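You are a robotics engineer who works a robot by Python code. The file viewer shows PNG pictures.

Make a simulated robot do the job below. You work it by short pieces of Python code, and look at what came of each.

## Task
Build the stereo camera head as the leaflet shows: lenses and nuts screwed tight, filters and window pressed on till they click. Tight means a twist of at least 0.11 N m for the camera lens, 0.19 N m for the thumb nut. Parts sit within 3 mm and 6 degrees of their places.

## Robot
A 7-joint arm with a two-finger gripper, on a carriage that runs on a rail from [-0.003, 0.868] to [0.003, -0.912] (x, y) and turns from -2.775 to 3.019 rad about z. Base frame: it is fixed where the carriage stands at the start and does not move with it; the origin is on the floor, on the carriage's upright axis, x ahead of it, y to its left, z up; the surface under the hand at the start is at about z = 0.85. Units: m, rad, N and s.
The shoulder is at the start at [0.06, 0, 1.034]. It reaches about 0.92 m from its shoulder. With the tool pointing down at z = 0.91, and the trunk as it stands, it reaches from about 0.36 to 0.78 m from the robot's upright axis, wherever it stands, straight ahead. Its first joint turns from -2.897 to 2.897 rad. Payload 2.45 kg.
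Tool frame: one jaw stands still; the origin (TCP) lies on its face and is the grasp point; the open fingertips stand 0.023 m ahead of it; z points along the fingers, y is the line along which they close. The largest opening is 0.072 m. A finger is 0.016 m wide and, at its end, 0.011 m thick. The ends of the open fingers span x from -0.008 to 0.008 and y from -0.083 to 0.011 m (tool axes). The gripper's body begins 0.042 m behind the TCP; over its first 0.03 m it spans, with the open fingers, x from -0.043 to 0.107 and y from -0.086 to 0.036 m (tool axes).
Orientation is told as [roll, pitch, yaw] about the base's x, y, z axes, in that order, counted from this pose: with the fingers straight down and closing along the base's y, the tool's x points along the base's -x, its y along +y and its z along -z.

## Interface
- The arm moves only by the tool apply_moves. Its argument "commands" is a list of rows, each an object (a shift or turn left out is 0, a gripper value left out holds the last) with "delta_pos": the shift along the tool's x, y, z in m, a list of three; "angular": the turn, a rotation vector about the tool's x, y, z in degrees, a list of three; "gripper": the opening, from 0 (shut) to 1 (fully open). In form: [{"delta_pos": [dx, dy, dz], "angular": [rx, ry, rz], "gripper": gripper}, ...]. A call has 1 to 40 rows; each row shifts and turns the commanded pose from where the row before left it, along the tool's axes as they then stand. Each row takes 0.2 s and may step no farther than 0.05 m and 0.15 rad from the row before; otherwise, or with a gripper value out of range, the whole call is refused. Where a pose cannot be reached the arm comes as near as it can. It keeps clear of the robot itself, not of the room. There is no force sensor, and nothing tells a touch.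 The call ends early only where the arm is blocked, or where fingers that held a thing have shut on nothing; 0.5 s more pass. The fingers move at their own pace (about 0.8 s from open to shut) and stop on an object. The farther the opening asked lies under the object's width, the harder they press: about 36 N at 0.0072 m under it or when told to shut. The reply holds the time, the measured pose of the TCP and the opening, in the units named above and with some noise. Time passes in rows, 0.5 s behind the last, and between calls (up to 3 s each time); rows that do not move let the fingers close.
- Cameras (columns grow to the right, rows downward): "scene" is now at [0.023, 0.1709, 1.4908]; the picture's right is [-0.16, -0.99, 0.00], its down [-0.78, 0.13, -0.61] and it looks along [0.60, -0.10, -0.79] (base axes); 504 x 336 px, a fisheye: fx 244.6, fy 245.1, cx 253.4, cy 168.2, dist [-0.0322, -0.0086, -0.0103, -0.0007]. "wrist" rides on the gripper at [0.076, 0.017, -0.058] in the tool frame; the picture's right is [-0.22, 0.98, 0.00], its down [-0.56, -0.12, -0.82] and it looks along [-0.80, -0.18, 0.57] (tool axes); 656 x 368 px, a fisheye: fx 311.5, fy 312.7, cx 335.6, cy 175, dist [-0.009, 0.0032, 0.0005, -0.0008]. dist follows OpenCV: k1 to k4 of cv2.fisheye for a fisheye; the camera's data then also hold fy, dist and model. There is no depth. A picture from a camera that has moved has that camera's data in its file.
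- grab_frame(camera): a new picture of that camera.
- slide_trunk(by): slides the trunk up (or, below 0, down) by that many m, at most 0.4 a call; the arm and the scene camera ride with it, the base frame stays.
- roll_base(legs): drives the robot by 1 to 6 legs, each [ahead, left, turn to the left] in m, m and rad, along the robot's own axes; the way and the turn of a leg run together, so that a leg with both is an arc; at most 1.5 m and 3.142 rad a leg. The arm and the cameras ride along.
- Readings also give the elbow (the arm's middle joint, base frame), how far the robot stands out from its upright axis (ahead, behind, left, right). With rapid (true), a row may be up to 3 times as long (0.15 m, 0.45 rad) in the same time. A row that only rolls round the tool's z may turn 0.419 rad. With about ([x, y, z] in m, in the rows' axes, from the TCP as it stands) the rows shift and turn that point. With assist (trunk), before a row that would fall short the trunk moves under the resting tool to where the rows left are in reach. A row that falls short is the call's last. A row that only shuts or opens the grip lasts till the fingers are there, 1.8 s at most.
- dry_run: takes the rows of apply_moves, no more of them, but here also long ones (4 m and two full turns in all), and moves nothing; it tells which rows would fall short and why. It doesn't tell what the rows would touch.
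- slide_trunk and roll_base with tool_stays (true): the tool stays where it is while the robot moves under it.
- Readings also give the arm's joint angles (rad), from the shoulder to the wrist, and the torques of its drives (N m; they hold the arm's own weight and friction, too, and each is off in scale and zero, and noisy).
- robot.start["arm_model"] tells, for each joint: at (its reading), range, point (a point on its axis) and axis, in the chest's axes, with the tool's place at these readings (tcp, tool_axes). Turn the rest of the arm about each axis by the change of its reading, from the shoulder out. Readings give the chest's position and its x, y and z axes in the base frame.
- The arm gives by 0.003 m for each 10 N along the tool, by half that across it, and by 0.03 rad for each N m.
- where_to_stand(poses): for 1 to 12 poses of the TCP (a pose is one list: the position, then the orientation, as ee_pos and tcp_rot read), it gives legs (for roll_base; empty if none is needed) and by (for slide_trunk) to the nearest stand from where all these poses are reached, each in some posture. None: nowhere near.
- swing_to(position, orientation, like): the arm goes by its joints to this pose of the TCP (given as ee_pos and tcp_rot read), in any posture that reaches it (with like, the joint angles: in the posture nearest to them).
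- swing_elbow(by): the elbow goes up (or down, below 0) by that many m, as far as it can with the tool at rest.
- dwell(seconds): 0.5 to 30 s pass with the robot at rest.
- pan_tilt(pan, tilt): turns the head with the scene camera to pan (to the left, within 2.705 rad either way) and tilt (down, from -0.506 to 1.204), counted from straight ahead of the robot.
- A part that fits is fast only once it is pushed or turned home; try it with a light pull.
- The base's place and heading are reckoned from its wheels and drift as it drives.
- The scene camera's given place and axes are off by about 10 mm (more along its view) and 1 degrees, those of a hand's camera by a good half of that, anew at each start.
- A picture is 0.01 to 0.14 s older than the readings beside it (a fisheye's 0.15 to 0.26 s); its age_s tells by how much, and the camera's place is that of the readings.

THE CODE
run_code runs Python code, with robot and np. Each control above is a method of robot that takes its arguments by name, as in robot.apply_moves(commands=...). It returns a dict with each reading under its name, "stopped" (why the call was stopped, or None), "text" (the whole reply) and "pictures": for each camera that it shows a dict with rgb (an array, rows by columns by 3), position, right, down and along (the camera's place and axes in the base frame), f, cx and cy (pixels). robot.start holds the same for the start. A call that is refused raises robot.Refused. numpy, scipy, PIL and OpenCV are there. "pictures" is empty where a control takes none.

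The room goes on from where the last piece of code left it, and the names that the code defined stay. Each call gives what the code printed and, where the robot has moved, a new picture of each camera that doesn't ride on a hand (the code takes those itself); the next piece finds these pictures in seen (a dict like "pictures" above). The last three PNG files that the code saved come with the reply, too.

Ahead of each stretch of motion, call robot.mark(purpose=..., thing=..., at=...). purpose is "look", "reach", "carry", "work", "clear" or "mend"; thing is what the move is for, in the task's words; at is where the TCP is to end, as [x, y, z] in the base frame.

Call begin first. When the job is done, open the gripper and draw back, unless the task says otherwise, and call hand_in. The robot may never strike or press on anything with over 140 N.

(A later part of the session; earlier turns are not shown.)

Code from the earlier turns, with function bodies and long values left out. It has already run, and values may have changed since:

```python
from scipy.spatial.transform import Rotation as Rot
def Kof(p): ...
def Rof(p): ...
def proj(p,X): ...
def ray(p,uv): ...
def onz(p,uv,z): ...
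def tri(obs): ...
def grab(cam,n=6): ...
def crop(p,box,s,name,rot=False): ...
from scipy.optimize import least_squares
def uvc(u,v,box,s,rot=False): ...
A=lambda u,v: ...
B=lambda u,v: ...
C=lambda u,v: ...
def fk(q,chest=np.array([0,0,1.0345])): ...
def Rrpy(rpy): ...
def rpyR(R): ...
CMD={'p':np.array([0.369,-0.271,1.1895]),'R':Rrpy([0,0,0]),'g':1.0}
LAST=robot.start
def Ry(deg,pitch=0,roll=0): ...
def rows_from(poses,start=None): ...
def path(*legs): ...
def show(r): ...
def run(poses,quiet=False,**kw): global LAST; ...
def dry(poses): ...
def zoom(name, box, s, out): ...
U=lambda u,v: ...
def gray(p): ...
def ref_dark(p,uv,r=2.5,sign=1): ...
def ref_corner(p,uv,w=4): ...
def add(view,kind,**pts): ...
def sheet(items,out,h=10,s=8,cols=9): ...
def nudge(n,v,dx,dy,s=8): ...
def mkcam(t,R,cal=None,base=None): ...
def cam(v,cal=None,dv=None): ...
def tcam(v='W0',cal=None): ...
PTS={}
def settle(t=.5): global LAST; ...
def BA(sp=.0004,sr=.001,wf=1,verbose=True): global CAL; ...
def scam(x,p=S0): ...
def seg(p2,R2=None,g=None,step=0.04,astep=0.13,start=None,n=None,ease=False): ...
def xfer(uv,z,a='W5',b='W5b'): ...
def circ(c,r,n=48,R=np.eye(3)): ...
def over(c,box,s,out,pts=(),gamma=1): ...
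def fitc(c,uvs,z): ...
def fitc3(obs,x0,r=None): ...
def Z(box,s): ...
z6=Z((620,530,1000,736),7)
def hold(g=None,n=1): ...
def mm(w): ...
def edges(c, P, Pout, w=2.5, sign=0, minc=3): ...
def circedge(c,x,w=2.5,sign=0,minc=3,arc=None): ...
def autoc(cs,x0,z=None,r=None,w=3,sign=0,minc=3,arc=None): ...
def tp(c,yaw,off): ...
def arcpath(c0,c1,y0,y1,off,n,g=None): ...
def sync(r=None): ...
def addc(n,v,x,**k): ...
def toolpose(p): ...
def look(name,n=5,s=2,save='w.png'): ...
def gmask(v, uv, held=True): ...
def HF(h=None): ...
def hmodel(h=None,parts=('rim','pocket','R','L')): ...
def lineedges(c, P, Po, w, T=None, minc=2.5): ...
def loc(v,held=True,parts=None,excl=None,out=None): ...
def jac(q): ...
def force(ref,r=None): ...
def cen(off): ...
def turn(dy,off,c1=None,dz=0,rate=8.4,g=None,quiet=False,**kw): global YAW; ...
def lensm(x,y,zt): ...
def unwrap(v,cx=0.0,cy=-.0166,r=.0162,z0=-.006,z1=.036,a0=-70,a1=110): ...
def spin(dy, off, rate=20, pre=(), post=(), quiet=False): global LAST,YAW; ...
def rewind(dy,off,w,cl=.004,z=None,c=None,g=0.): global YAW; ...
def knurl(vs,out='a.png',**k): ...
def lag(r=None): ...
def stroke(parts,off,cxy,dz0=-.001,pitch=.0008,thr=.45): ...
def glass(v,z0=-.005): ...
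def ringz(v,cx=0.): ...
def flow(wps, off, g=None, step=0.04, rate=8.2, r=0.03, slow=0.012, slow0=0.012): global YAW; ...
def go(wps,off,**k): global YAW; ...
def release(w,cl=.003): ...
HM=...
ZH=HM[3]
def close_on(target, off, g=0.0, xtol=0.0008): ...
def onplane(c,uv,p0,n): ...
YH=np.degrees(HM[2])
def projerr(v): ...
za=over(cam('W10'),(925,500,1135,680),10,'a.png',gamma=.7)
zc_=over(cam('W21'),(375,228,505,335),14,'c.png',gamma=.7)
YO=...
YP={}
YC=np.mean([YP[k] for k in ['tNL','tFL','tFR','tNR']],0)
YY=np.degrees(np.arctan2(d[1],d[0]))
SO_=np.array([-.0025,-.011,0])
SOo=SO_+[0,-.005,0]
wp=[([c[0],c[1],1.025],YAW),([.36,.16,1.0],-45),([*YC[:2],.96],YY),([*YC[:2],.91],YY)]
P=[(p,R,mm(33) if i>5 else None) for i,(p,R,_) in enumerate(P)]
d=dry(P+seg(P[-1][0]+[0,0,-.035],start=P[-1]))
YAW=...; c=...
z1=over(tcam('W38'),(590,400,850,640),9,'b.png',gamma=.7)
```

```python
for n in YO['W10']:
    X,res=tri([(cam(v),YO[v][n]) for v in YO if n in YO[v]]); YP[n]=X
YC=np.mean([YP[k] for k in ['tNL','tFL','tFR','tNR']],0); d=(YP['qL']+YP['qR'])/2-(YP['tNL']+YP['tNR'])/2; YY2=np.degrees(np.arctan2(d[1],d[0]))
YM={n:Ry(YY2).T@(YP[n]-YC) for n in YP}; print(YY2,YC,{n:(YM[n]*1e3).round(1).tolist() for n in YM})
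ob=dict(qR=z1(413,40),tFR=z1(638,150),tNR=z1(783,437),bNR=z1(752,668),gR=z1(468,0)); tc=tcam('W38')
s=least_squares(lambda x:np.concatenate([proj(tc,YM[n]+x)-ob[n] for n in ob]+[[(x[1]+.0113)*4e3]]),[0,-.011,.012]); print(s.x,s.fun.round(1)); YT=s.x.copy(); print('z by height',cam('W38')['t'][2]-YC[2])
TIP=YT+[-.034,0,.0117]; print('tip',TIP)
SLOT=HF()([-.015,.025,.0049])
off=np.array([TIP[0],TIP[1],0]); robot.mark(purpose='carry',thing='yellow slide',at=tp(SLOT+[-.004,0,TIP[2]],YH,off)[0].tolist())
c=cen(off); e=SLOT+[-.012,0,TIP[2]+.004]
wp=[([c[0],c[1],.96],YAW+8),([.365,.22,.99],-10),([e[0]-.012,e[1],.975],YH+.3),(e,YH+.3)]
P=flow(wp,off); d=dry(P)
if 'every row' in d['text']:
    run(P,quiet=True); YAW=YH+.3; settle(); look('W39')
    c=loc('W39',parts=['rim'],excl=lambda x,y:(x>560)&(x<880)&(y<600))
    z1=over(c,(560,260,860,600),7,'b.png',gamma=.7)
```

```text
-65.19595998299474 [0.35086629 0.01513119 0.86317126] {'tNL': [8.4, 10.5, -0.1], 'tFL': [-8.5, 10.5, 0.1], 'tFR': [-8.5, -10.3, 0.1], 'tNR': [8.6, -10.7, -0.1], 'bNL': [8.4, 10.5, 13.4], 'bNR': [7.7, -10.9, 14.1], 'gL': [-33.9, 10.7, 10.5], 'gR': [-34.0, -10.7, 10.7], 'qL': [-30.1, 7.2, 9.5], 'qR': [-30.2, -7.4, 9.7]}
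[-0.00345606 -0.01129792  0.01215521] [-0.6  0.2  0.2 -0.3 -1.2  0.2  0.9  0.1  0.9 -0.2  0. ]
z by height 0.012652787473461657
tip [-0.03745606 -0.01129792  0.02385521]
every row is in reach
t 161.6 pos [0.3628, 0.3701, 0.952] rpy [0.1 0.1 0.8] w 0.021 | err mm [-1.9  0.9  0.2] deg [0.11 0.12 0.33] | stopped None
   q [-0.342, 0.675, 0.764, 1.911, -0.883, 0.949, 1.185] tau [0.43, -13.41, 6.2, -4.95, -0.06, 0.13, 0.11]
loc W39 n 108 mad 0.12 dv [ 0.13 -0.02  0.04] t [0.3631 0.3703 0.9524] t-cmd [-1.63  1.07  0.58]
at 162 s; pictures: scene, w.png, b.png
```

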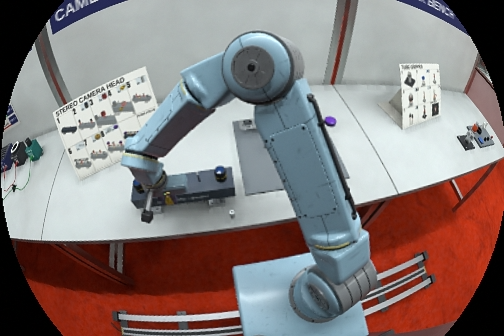

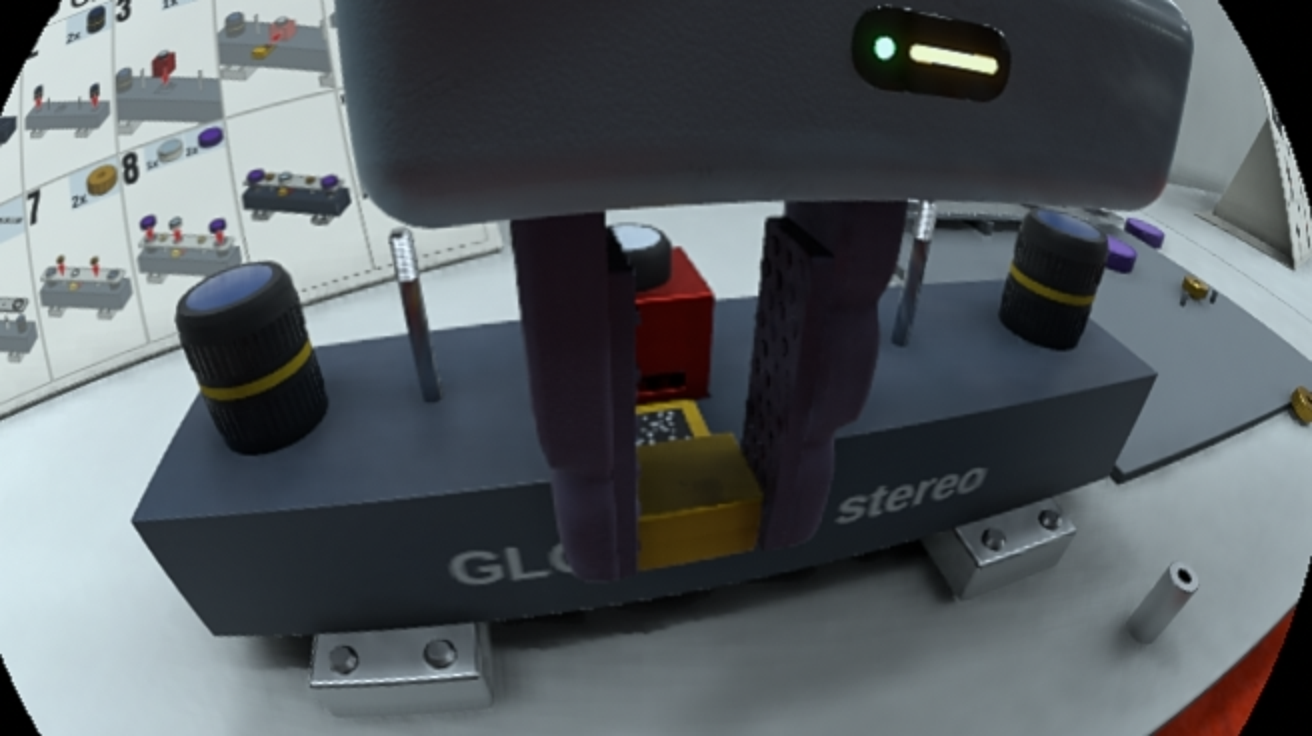

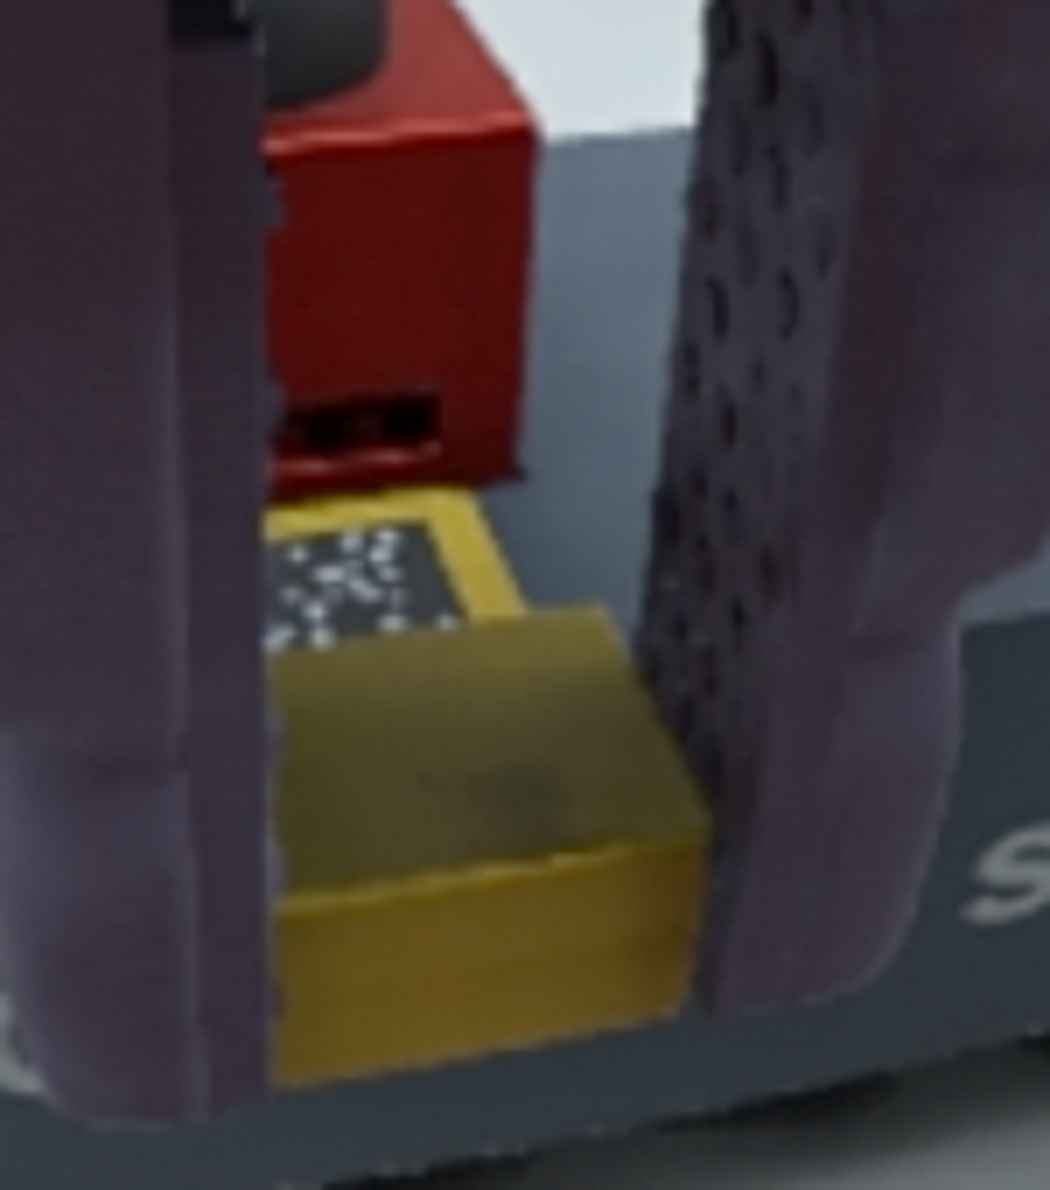

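```python
HI=lambda P:(np.asarray(P)-HF()([0,0,0]))@Rot.from_euler('z',HM[2]).as_matrix()
print((HI(onplane(c,[z1(440,397),z1(437,462),z1(541,125),z1(527,480)],SLOT,np.array([1.,0,0])))*1e3).round(1))
def tiperr(v):
    c=loc(v,parts=['rim'],excl=lambda x,y:(x>560)&(x<880)&(y<600)); e=c['t']+c['R']@TIP-SLOT; print('tip err',(e*1e3).round(2),np.degrees(rpyR(c['R'])).round(2)); return e
e=tiperr('W39'); p=CMD['p'].copy(); R=CMD['R']
run([(p+[.002,-e[1],-e[2]*.8],R,None),(p+[.006,-e[1],-e[2]],R,None),(p+[.009,-e[1],-e[2]],R,None),(p+[.0105,-e[1],-e[2]],R,None)],quiet=True); settle(); look('W40',save=None); e=tiperr('W40')
z1=over(cam('W40'),(580,290,820,500),10,'b.png',[SLOT+[[0,-.0118,.0025],[0,-.0118,-.0025],[0,0,.0025],[0,0,-.0025]]],gamma=.7)
```

```text
[[-15.   13.6   8.5]
 [-15.   13.6   2.9]
 [-15.1   7.4  29.2]
 [-15.1   6.7   0.3]]
loc W39 n 108 mad 0.12 dv [ 0.13 -0.02  0.04] t [0.3631 0.3703 0.9524] t-cmd [-1.63  1.07  0.58]
tip err [-13.62   1.37   4.46] [0.15 0.13 0.83]
t 163.0 pos [0.3737, 0.3689, 0.9479] rpy [0.1 0.1 0.8] w 0.021 | err mm [-1.5  1.1  0.6] deg [0.11 0.12 0.33] | stopped None
   q [-0.335, 0.691, 0.754, 1.892, -0.89, 0.949, 1.166] tau [0.33, -13.89, 6.37, -4.9, -0.08, 0.08, 0.19]
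loc W40 n 111 mad 0.13 dv [ 0.11 -0.13 -0.01] t [0.3739 0.3695 0.9476] t-cmd [-1.32  1.68  0.28]
tip err [-2.83  0.56 -0.3 ] [0.12 0.14 0.77]
at 163 s; pictures: scene, b.png
```

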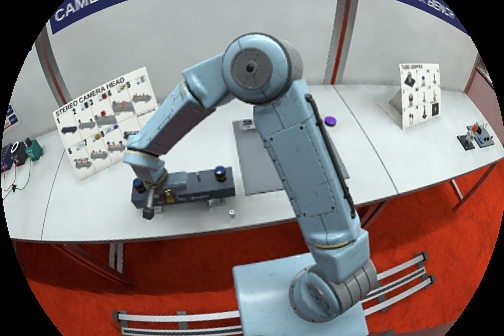

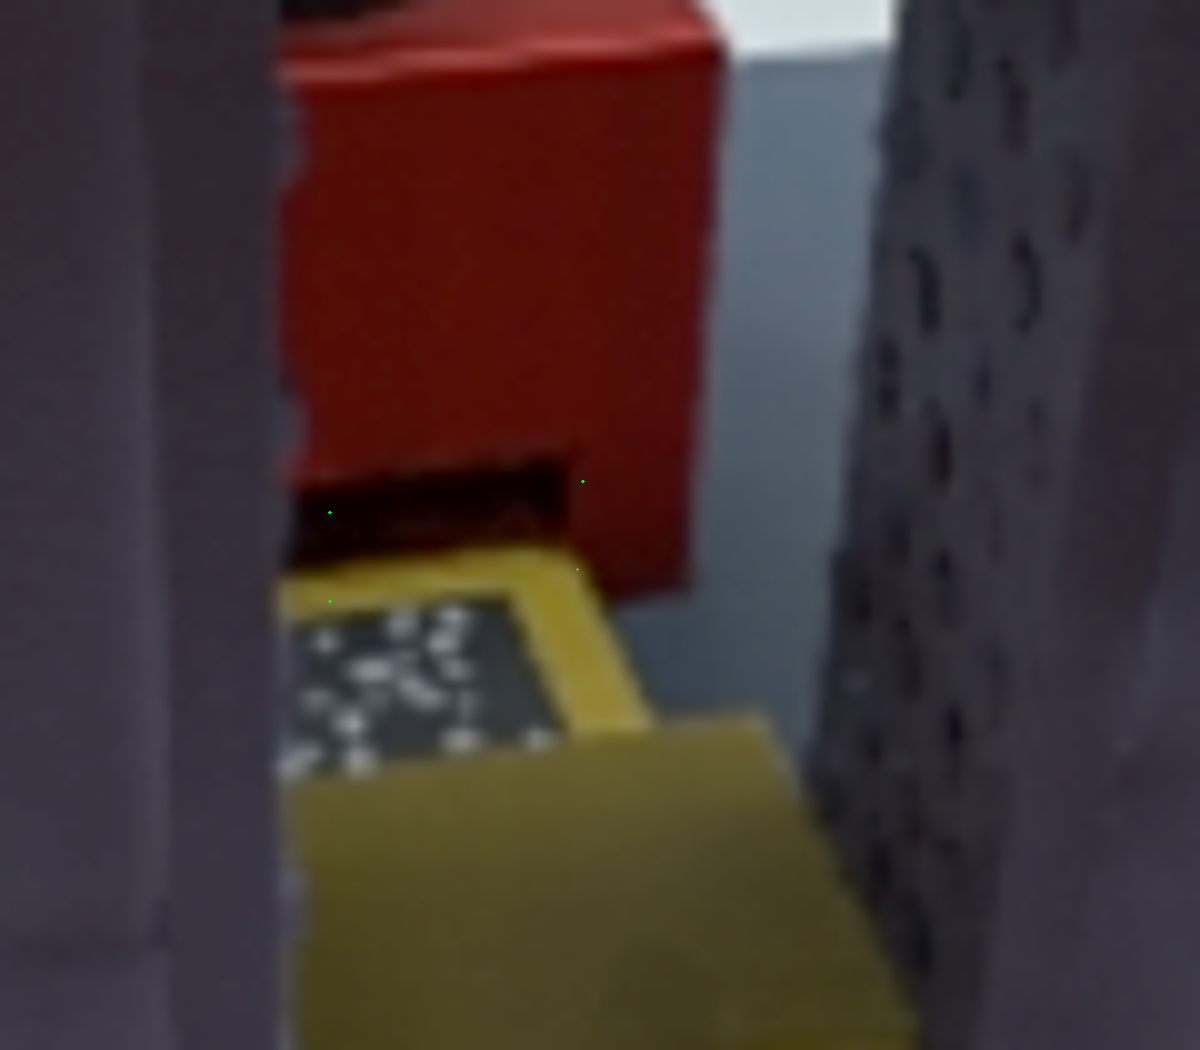

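```python
SLOT=HF()([-.0148,.0251,.0055]); REF=LAST; p=CMD['p'].copy(); R=CMD['R']
robot.mark(purpose='work',thing='yellow slide',at=(p+[.028,0,.001]).tolist())
run([(p+[d,-.0004,.001],R,None) for d in (.001,.003,.005,.007)],quiet=True); settle(); print('F',force(REF)); look('W41',save=None); e=tiperr('W41')
z1=over(cam('W41'),(580,290,820,500),10,'b.png',gamma=.7)
```

```text
t 164.6 pos [0.3806, 0.369, 0.9505] rpy [0.1 0.1 0.8] w 0.021 | err mm [-1.6  1.6  2.2] deg [0.11 0.12 0.33] | stopped None
   q [-0.319, 0.703, 0.768, 1.873, -0.908, 0.972, 1.152] tau [-0.22, -13.46, 6.18, -4.74, 0.09, 0.07, 0.13]
F [-0.6  0.3 -1.1]
loc W41 n 112 mad 0.25 dv [ 0.3  -0.35 -0.98] t [0.3815 0.3694 0.9495] t-cmd [-0.77  1.97  1.2 ]
tip err [4.55 0.33 1.08] [0.09 0.08 0.76]
at 165 s; pictures: scene, b.png
```

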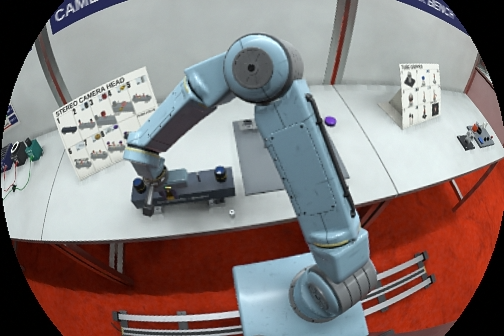

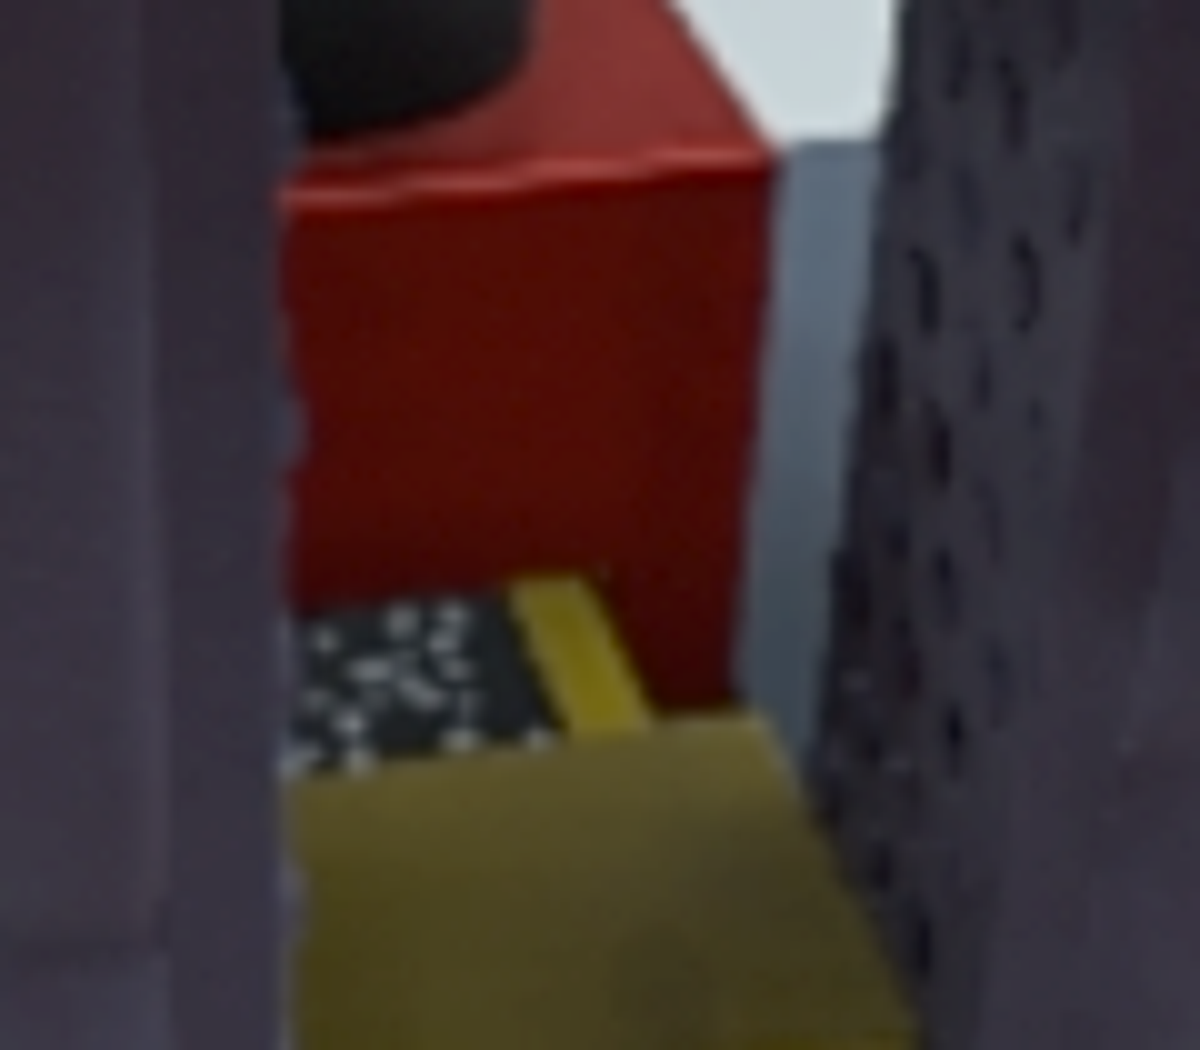

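```python
p=CMD['p'].copy()
run([(p+[d,-.0002,-.0008],R,None) for d in (.003,.007,.011,.015,.018,.020)],quiet=True); settle(); print('F',force(REF)); look('W42',save=None); e=tiperr('W42')
z1=over(cam('W42'),(580,290,860,580),7,'b.png',gamma=.7)
```

```text
t 166.6 pos [0.4001, 0.369, 0.9496] rpy [0.1 0.1 0.8] w 0.021 | err mm [-2.1  1.8  2.1] deg [0.11 0.06 0.34] | stopped None
   q [-0.307, 0.723, 0.756, 1.827, -0.909, 0.997, 1.1] tau [0.75, -13.16, 5.2, -4.51, -0.14, 0.16, 0.17]
F [ 0.8 -1.  -2.1]
loc W42 n 116 mad 0.21 dv [ 0.52 -0.34 -0.03] t [0.4006 0.3683 0.9493] t-cmd [-1.63  1.11  1.81]
tip err [23.71 -0.7   0.9 ] [0.14 0.03 0.78]
at 167 s; pictures: scene, b.png
```

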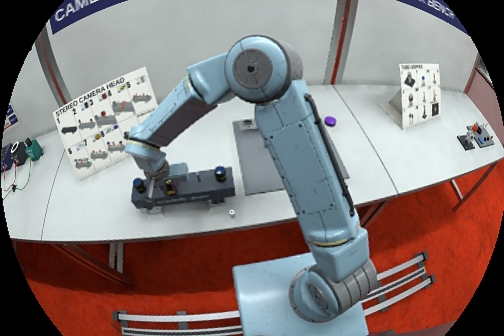

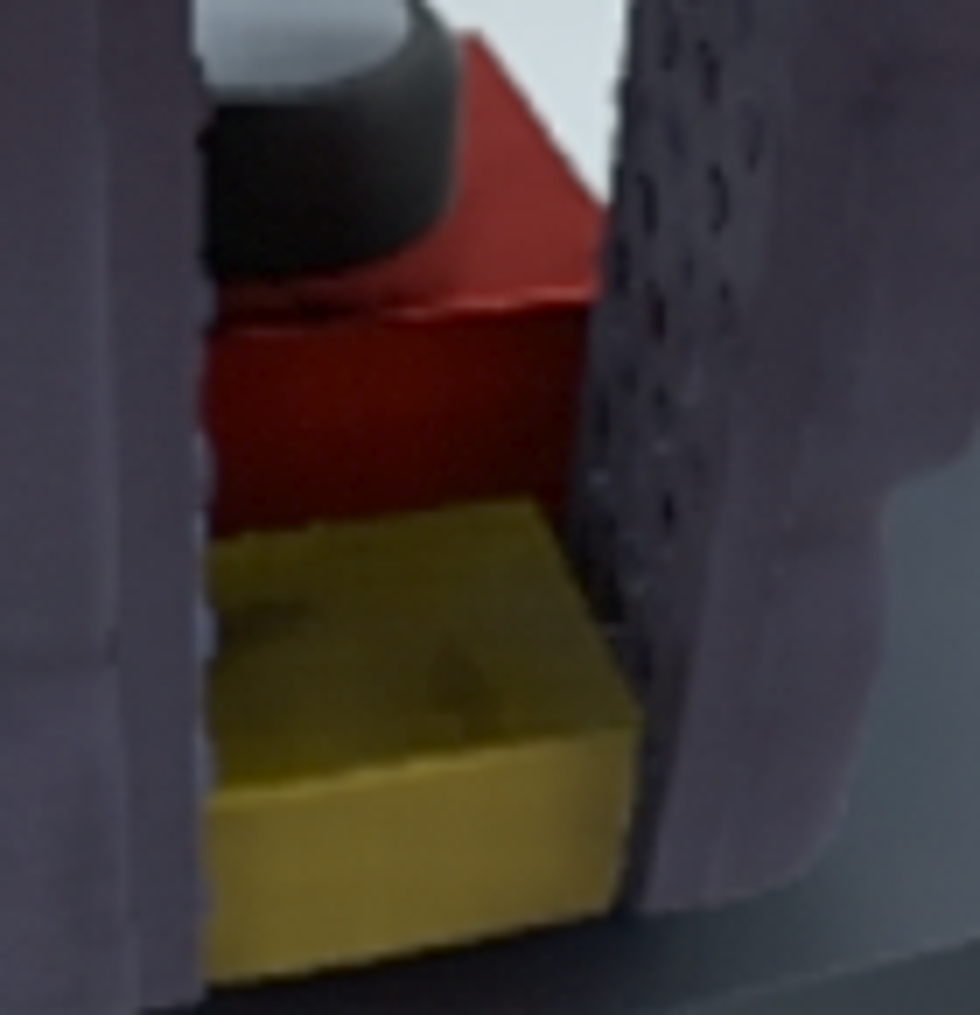

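```python
p=CMD['p'].copy(); REF=LAST
run([(p+[d,.0002,-.0008],R,None) for d in (.002,.004)],quiet=True); settle(); print('F',force(REF)); look('W43',save=None); e=tiperr('W43')
z1=over(cam('W43'),(580,290,860,580),7,'b.png',gamma=.7)
```

```text
t 167.6 pos [0.4021, 0.3676, 0.9486] rpy [-0.1  0.3  0.7] w 0.021 | err mm [-4.1  0.2  1.9] deg [-0.06  0.34  0.22] | stopped None
   q [-0.305, 0.728, 0.754, 1.819, -0.906, 1.005, 1.091] tau [4.12, -12.63, 1.72, -5.89, -1.65, -0.75, -0.01]
F [10.   0.5 -5.3]
loc W43 n 117 mad 0.24 dv [ 0.02 -0.01  0.39] t [0.4021 0.3687 0.9494] t-cmd [-4.19  1.3   2.62]
tip err [25.02 -0.47  0.77] [0.   0.3  0.62]
at 168 s; pictures: scene, b.png
```

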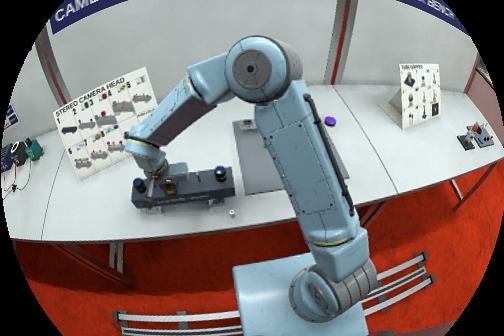

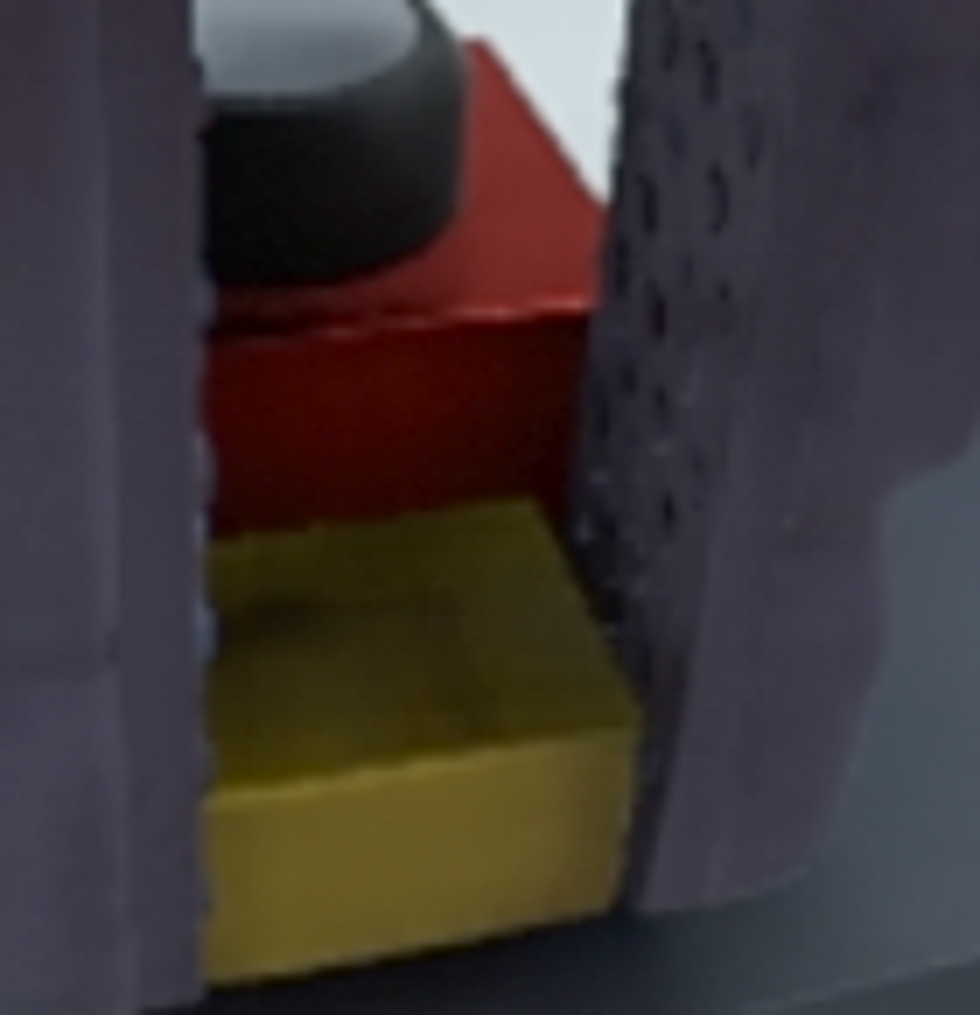

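```python
def silh(c,x,y,r,z0,z1,n=12):
    d=np.array([x,y])-c['position'][:2]; D=np.linalg.norm(d); d/=D; t=np.array([-d[1],d[0]]); k=r/D
    P=[];N=[]
    for s in (-1,1):
        nn=s*t*np.sqrt(1-k*k)-d*k
        for z in np.linspace(z0,z1,n): P.append([x+r*nn[0],y+r*nn[1],z]); N.append([*nn,0])
    return np.array(P),np.array(N)
def fitcyl(cs,x0,z0,z1,ws=(3,1.5),r=None):
    x=np.array(x0,float)
    for w in ws:
        E=[]
        for c in cs:
            P,N=silh(c,*x,z0,z1); uv,n,ok=lineedges(c,P,P+N*1e-4,w,T=np.array([0,0,1e-4]),minc=1.5); E.append((c,uv,n,ok))
        s=least_squares(lambda y:np.concatenate([((proj(c,silh(c,*y,z0,z1)[0])-uv)*n).sum(1)[ok] for c,uv,n,ok in E]+([[(y[2]-r)*1e5]] if r else [])),x,loss='soft_l1',f_scale=.2,x_scale=1e-3); x=s.x
    print('cyl',x.round(5),len(s.fun),round(float(np.median(abs(s.fun))),2)); return x
sL=fitcyl([cam(v) for v in ['W22','W23','W29','W32','W33','W39','W43','W5b']],[*HF()([0,.08,0])[:2],.003],ZH+.003,ZH+.03,ws=(2,1.2))
sR=fitcyl([cam(v) for v in ['W11','W12','W16','W18','W9','W32','W33','W23']],[*HF()([0,-.06,0])[:2],.003],ZH+.003,ZH+.03,ws=(2,1.2))
print(HI([*sL[:2],ZH]),HI([*sR[:2],ZH]))
print('topL',tri([(cam('W39'),U(401,233)),(cam('W32'),U(441,565)),(cam('W22'),U(511,498)),(cam('W29'),U(1001,353))]))
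print(PTS['sp1'],PTS['sp2'])
s1=fitcyl([cam(v) for v in ['W10','W13','W14','W39']],[*PTS['sp1'][:2],.006],.854,.876)
s2=fitcyl([cam(v) for v in ['W21','W14','W9','W37','W30']],[*PTS['sp2'][:2],.006],.860,.882)
over(cam('W16'),(990,490,1200,730),8,'a.png',[circ([*sR[:2],z],sR[2],24) for z in (ZH,ZH+.035,ZH+.049)],gamma=.7)
over(cam('W10'),(70,455,220,630),10,'b.png',[circ([*s1[:2],z],s1[2],24) for z in (.850,.880)]+[circ([*s1[:2],.88],.003,16)],gamma=.7);
```

```text
cyl [0.42937 0.41232 0.00291] 124 0.26
cyl [0.42953 0.27332 0.00275] 192 0.2
[0.00023361 0.07905772 0.        ] [-1.41822097e-05 -5.99398656e-02  0.00000000e+00]
topL (array([0.42909736, 0.41139711, 0.96557971]), [array([1.2, 0.2]), array([-0.9,  0.1]), array([ 0.2, -0.5]), array([-0.7, -0.2])])
[0.33517918 0.19121663 0.87906434] [0.58223306 0.04120395 0.88720856]
cyl [0.33519 0.19135 0.00697] 95 0.13
cyl [0.58205 0.04211 0.00696] 120 0.58
at 168 s; pictures: a.png, b.png
```

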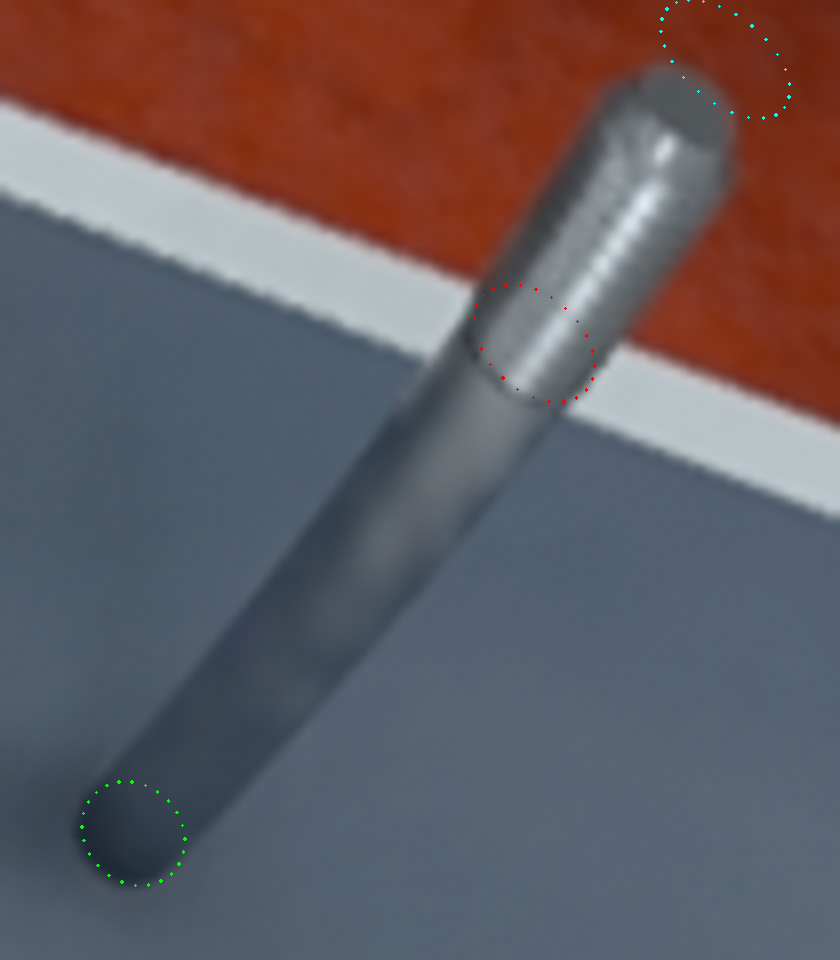

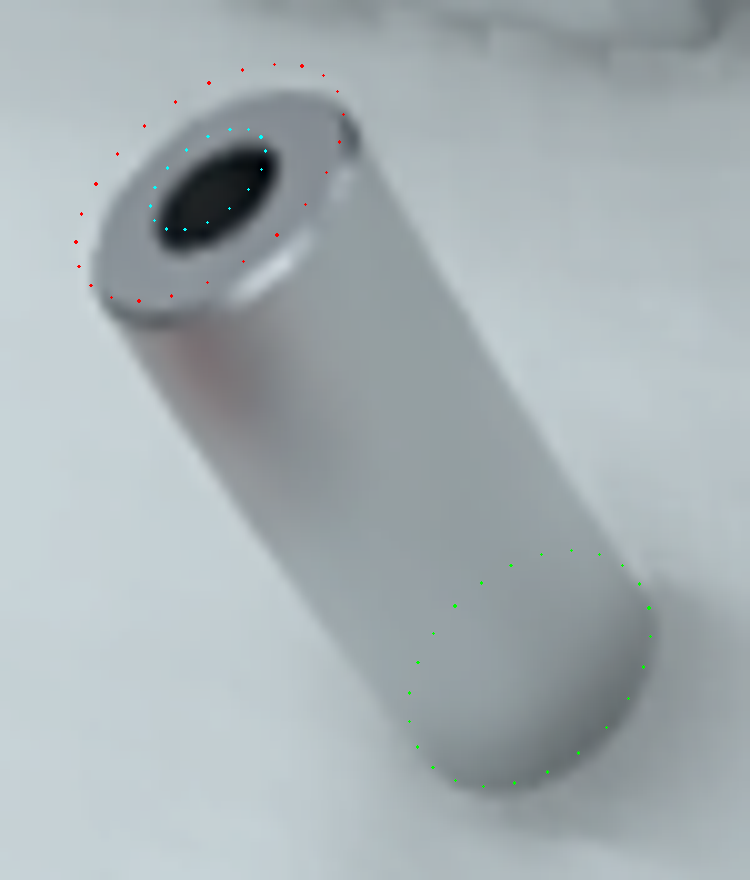

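```python
SLc=HF()([0,.0784,0]); SRc=HF()([0,-.060,0]); ZS=ZH+.047
BO=np.array([0,-.007,0]); BOo=BO+[0,-.006,0]
robot.mark(purpose='clear',thing='yellow slide',at=[.37,.36,.96])
p=CMD['p'].copy(); R=CMD['R']
run([(p+[-.002,0,0],R,None),(p+[-.002,0,0],R,mm(28)),(p+[-.004,.002,0],R,None),(p+[-.014,.002,.001],R,None)],quiet=True)
robot.mark(purpose='reach',thing='spacer',at=tp([*s1[:2],.887],0,BO)[0].tolist())
c=cen(BOo)
go([([.35,c[1],.955],YAW),([s1[0]+.001,s1[1]-.001,.95],0),([s1[0]+.001,s1[1]-.001,.887],0)],BOo,r=.025); settle(); look('W44')
c=cam('W44'); s1b=fitcyl([c],s1,.853,.862,ws=(4,1.5),r=.007); t=autoc([c],[*s1[:2],.8795,.0033],z=.8795); print(c['R'].T@(t[:3]-c['t']))
over(c,(590,400,820,640),8,'b.png',[circ([*s1[:2],z],s1[2],24) for z in (.850,.8795)],gamma=.7);
```

```text
t 171.8 pos [0.3358, 0.2055, 0.8879] rpy [0.1 0.1 0.2] w 0.0277 | err mm [-0.4  2.1  0.9] deg [0.06 0.11 0.23] | stopped None
   q [-0.133, 0.578, 0.62, 2.395, -1.03, 0.473, 1.415] tau [0.36, -10.93, 3.84, -2.67, 0.0, 0.21, 0.06]
cyl [0.33346 0.19191 0.007  ] 19 0.1
circle [0.33456 0.19136 0.8795  0.00321] n [60] mad mm 0.043
[ 0.00184512 -0.0139411   0.00810841]
at 172 s; pictures: scene, w.png, b.png
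```

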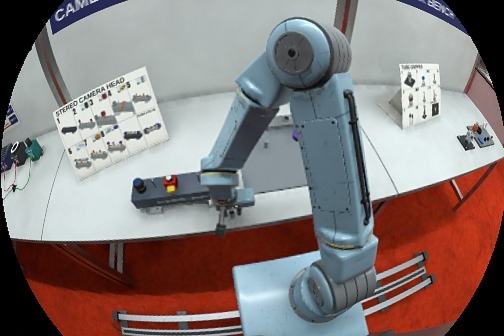

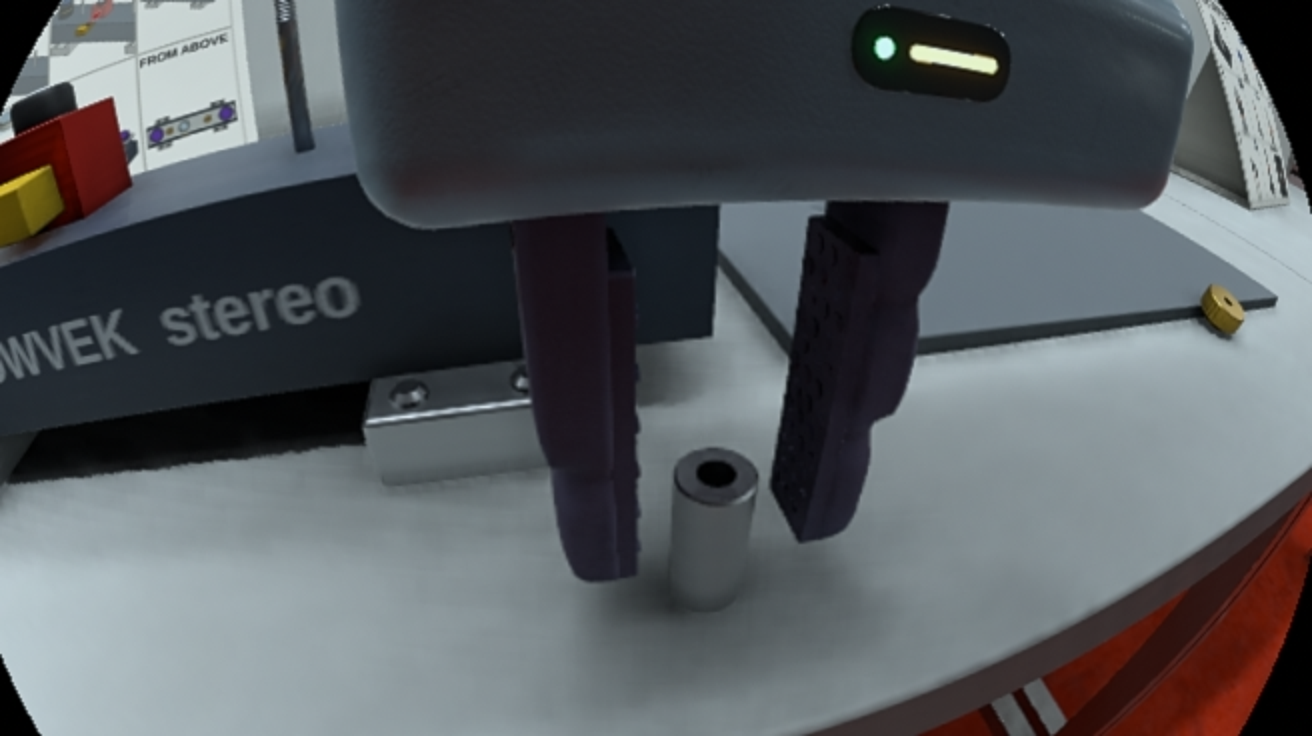

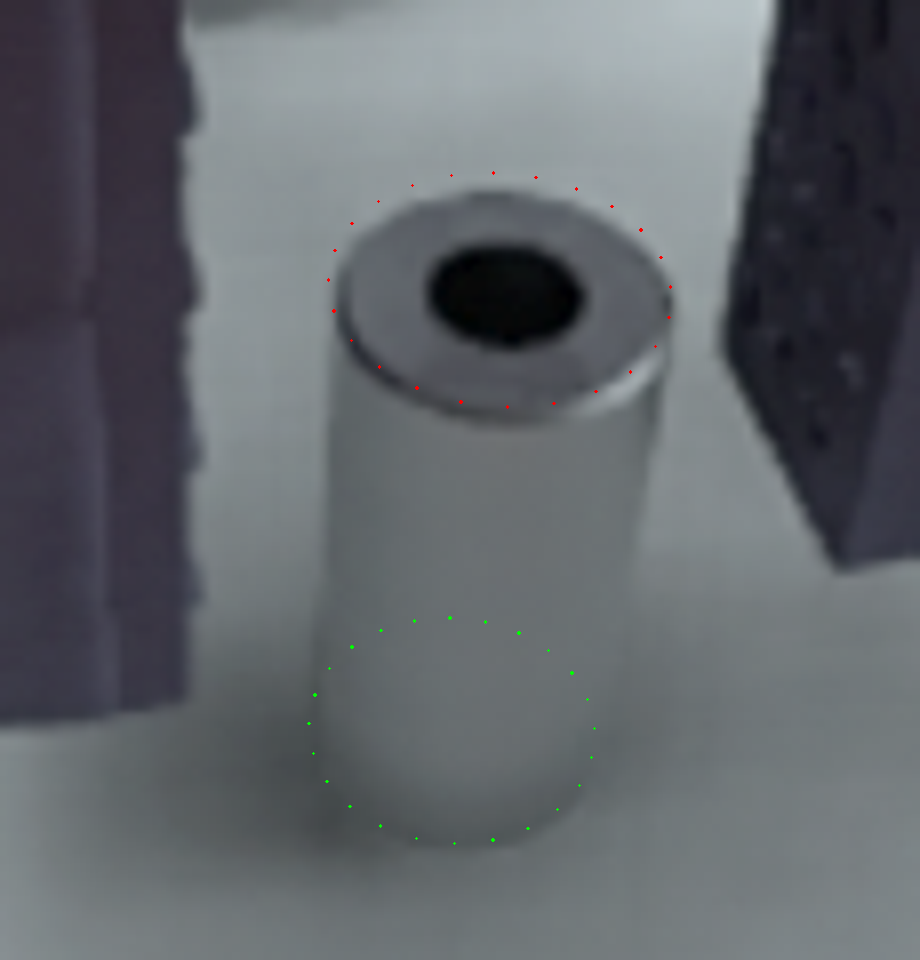

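```python
P=seg(CMD['p']+[-.0008,-.0062,0],n=2); P+=[(P[-1][0],P[-1][1],0.)]; run(P); ZB=LAST['ee_pos'][2]-.8502; print(ZB)
robot.mark(purpose='carry',thing='spacer',at=tp([*SLc[:2],ZH+ZB],0,BO)[0].tolist())
c=cen(BO)
go([([c[0],c[1],.985],0),([SLc[0]+.0015,SLc[1]-.001,1.035],0),([SLc[0]+.0015,SLc[1]-.001,ZS+ZB+.012],0)],BO,r=.03,slow=.006); settle(); look('W45')
EX=lambda x,y:(x>600)&(x<800)&(y<640)
c=loc('W45',parts=['rim'],excl=EX,held=False)
z1=over(c,(590,420,820,720),7,'b.png',[circ([*SLc[:2],ZS],.002,16),circ(c['t']+c['R']@(BO+[0,0,ZB]),.007,24),circ(c['t']+c['R']@(BO+[0,0,ZB-.029]),.0032,24)],gamma=.7)
```

```text
t 173.2 pos [0.335, 0.1981, 0.8878] rpy [0.1 0.2 0.2] w 0.0125 | err mm [-0.4  0.9  0.8] deg [0.06 0.23 0.23] | stopped None
   q [-0.124, 0.571, 0.613, 2.41, -1.035, 0.461, 1.415] tau [0.23, -10.92, 3.83, -2.67, 0.01, 0.04, 0.15]
0.03760000000000008
t 176.5 pos [0.4289, 0.4208, 1.0152] rpy [0.1 0.2 0.2] w 0.0125 | err mm [-1.7  3.1 -0.4] deg [0.06 0.23 0.23] | stopped None
   q [-0.37, 0.75, 0.798, 1.529, -0.939, 1.307, 0.923] tau [0.2, -15.75, 6.58, -5.5, 0.02, -0.01, 0.12]
loc W45 n 93 mad 0.28 dv [-0.08 -0.27 -0.5 ] t [0.4289 0.4207 1.0156] t-cmd [-1.73  3.02 -0.05]
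at 176 s; pictures: scene, w.png, b.png
```

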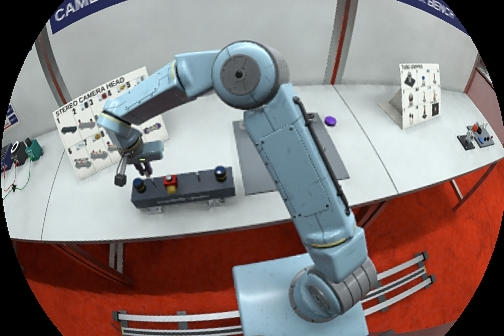

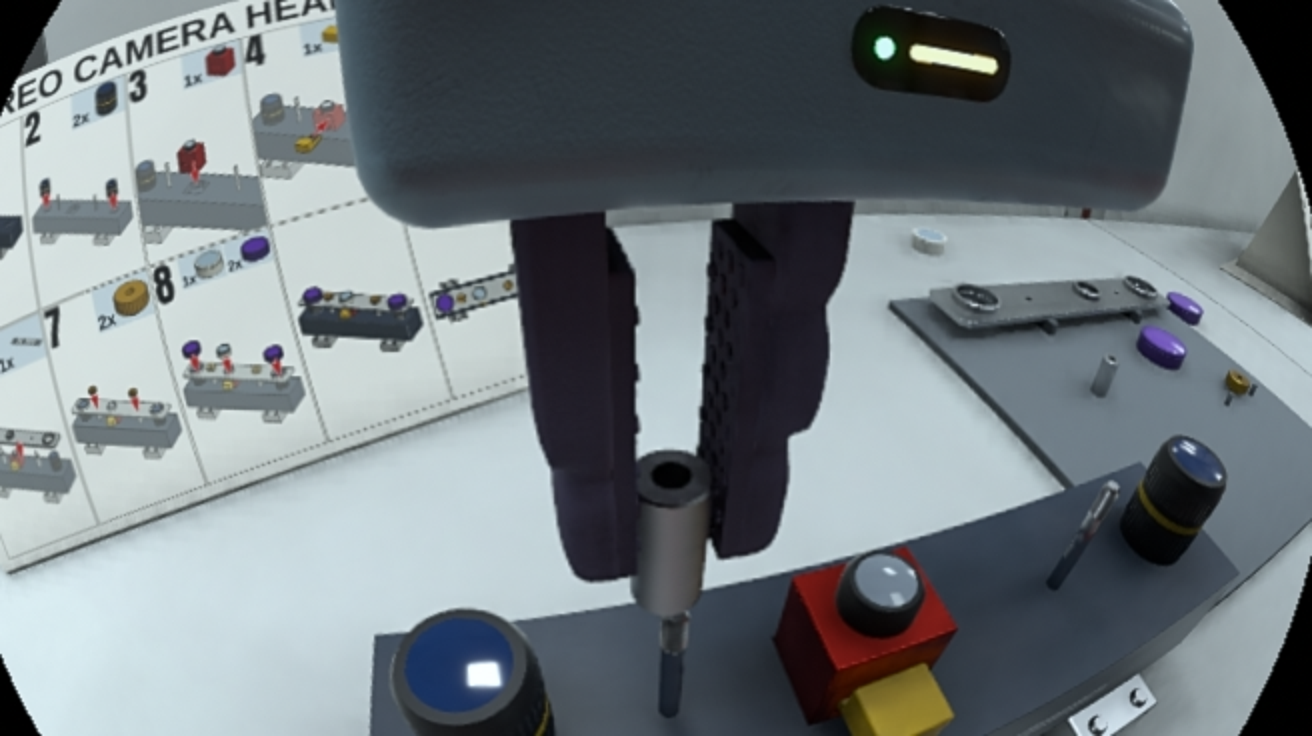

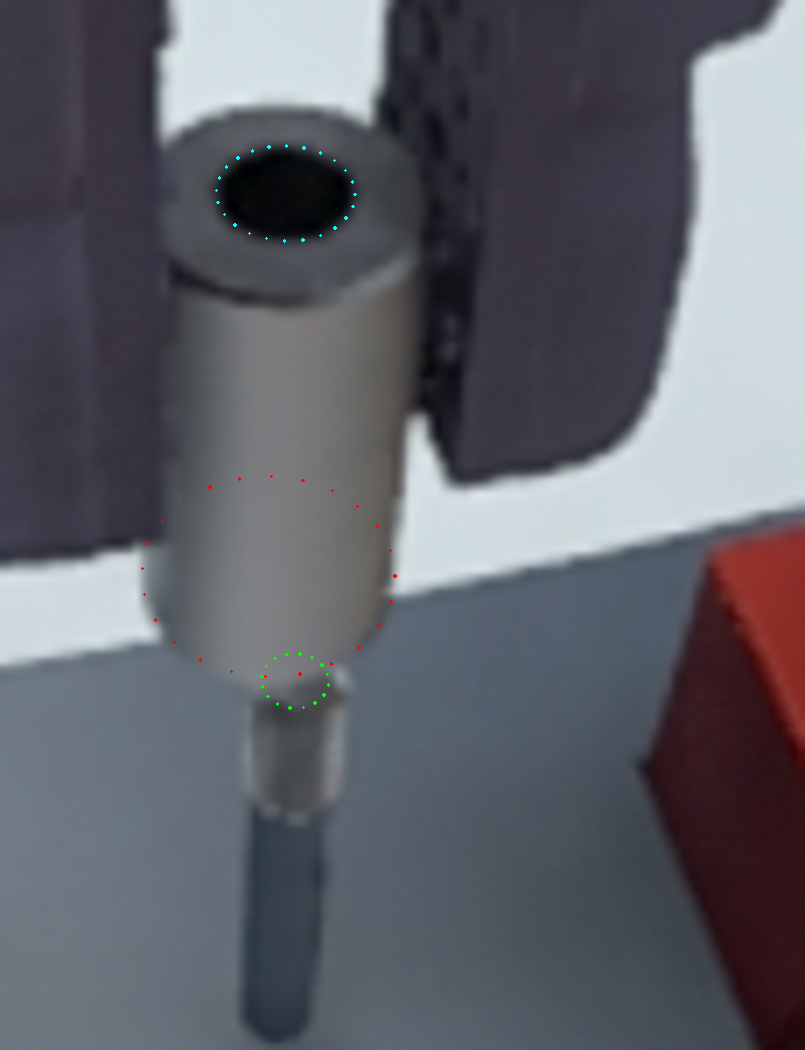

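```python
def spacer(v,zb,y0,h=.029,x0=.0005):
    tc=tcam(v)
    t=autoc([tc],[x0,y0,zb-h,.0032],z=zb-h,w=2.5)
    b=autoc([tc],[x0+.0005,y0,zb-.0003,.007],z=zb-.0003,r=.007,w=3,arc=[(-70,80)],minc=1)
    return t,b
t,b=spacer('W44',.0374,-.014,x0=.0012); print((b-t)[:2]*1e3)
t,b=spacer('W45',.0376,-.007); print((b-t)[:2]*1e3)
over(tcam('W45'),(610,430,740,640),10,'b.png',[circ(t[:3],t[3],24),circ(b[:3],.007,24)],gamma=.7);
```

```text
circle [ 0.00155 -0.01406  0.0084   0.00323] n [60] mad mm 0.044
circle [ 0.00192 -0.01402  0.0371   0.007  ] n [24] mad mm 0.047
[0.37025359 0.0405219 ]
circle [ 2.00e-05 -6.93e-03  8.60e-03  3.22e-03] n [60] mad mm 0.043
circle [ 0.00072 -0.00675  0.0373   0.007  ] n [25] mad mm 0.051
[0.70549271 0.1851636 ]
at 176 s; pictures: b.png
```

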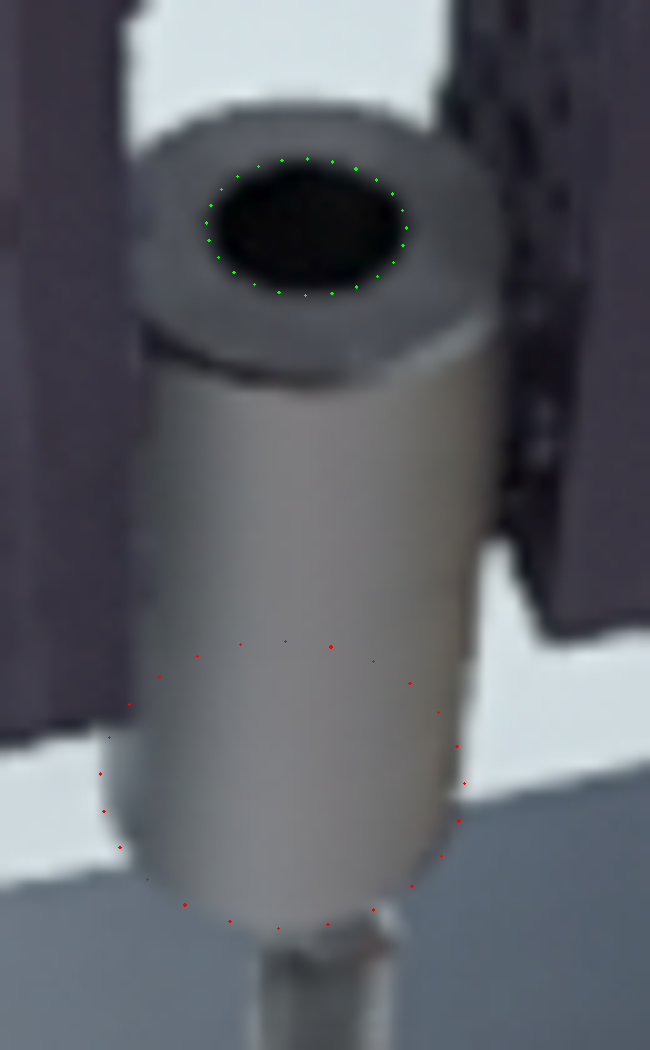

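```python
BT=np.array([.0004,-.0068,.0376]); NV=[46]
def err(pt,target,parts=('rim',),excl=EX,held=False,save=None):
    v='W%d'%NV[0]; NV[0]+=1; look(v,save=save); c=loc(v,parts=list(parts),excl=excl,held=held); e=c['t']+c['R']@pt-target; print(v,'ERR mm',(e*1e3).round(2)); return e
TL=np.array([*SLc[:2],ZS]); TR=np.array([*SRc[:2],ZS])
e=c['t']+c['R']@BT-TL; print(e)
p=CMD['p'].copy(); R=CMD['R']
run([(p+[-e[0],-e[1],-.004],R,None),(p+[-e[0],-e[1],-.0075],R,None),(p+[-e[0],-e[1],-e[2]+.002],R,None)],quiet=True); settle(); e=err(BT,TL)
if np.hypot(*e[:2])<.0009:
    REF=LAST; run(seg(CMD['p']+[-e[0]*.6,-e[1]*.6,-.002])+seg(CMD['p']+[-e[0]*.6,-e[1]*.6,-.007],start=(CMD['p']+[-e[0]*.6,-e[1]*.6,-.002],R),step=.0025),quiet=True); settle(); print(force(REF)); e=err(BT,TL,save='w.png')
```

```text
[-0.00073196  0.00224796  0.01194194]
t 178.0 pos [0.4308, 0.4178, 1.0061] rpy [0.1 0.2 0.2] w 0.0125 | err mm [-0.6  2.4  0.4] deg [0.06 0.23 0.23] | stopped None
   q [-0.367, 0.759, 0.792, 1.545, -0.939, 1.281, 0.937] tau [0.38, -15.42, 6.98, -5.69, -0.03, 0.12, 0.13]
loc W46 n 94 mad 0.16 dv [-0.39  0.14  0.03] t [0.4305 0.4184 1.0058] t-cmd [-0.88  3.02  0.11]
W46 ERR mm [0.84 0.   2.17]
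t 179.4 pos [0.4295, 0.417, 0.9989] rpy [0.1 0.2 0.2] w 0.0125 | err mm [-1.4  1.6  0.2] deg [0.06 0.23 0.23] | stopped None
   q [-0.367, 0.764, 0.787, 1.557, -0.939, 1.262, 0.949] tau [0.31, -15.47, 6.99, -5.56, -0.09, 0.14, 0.14]
[ 0.  -0.2 -0. ]
loc W47 n 93 mad 0.17 dv [-0.18  0.47  0.03] t [0.4298 0.4176 0.9991] t-cmd [-1.08  2.19  0.37]
W47 ERR mm [ 0.16 -0.84 -4.58]
at 179 s; pictures: scene, w.png
```

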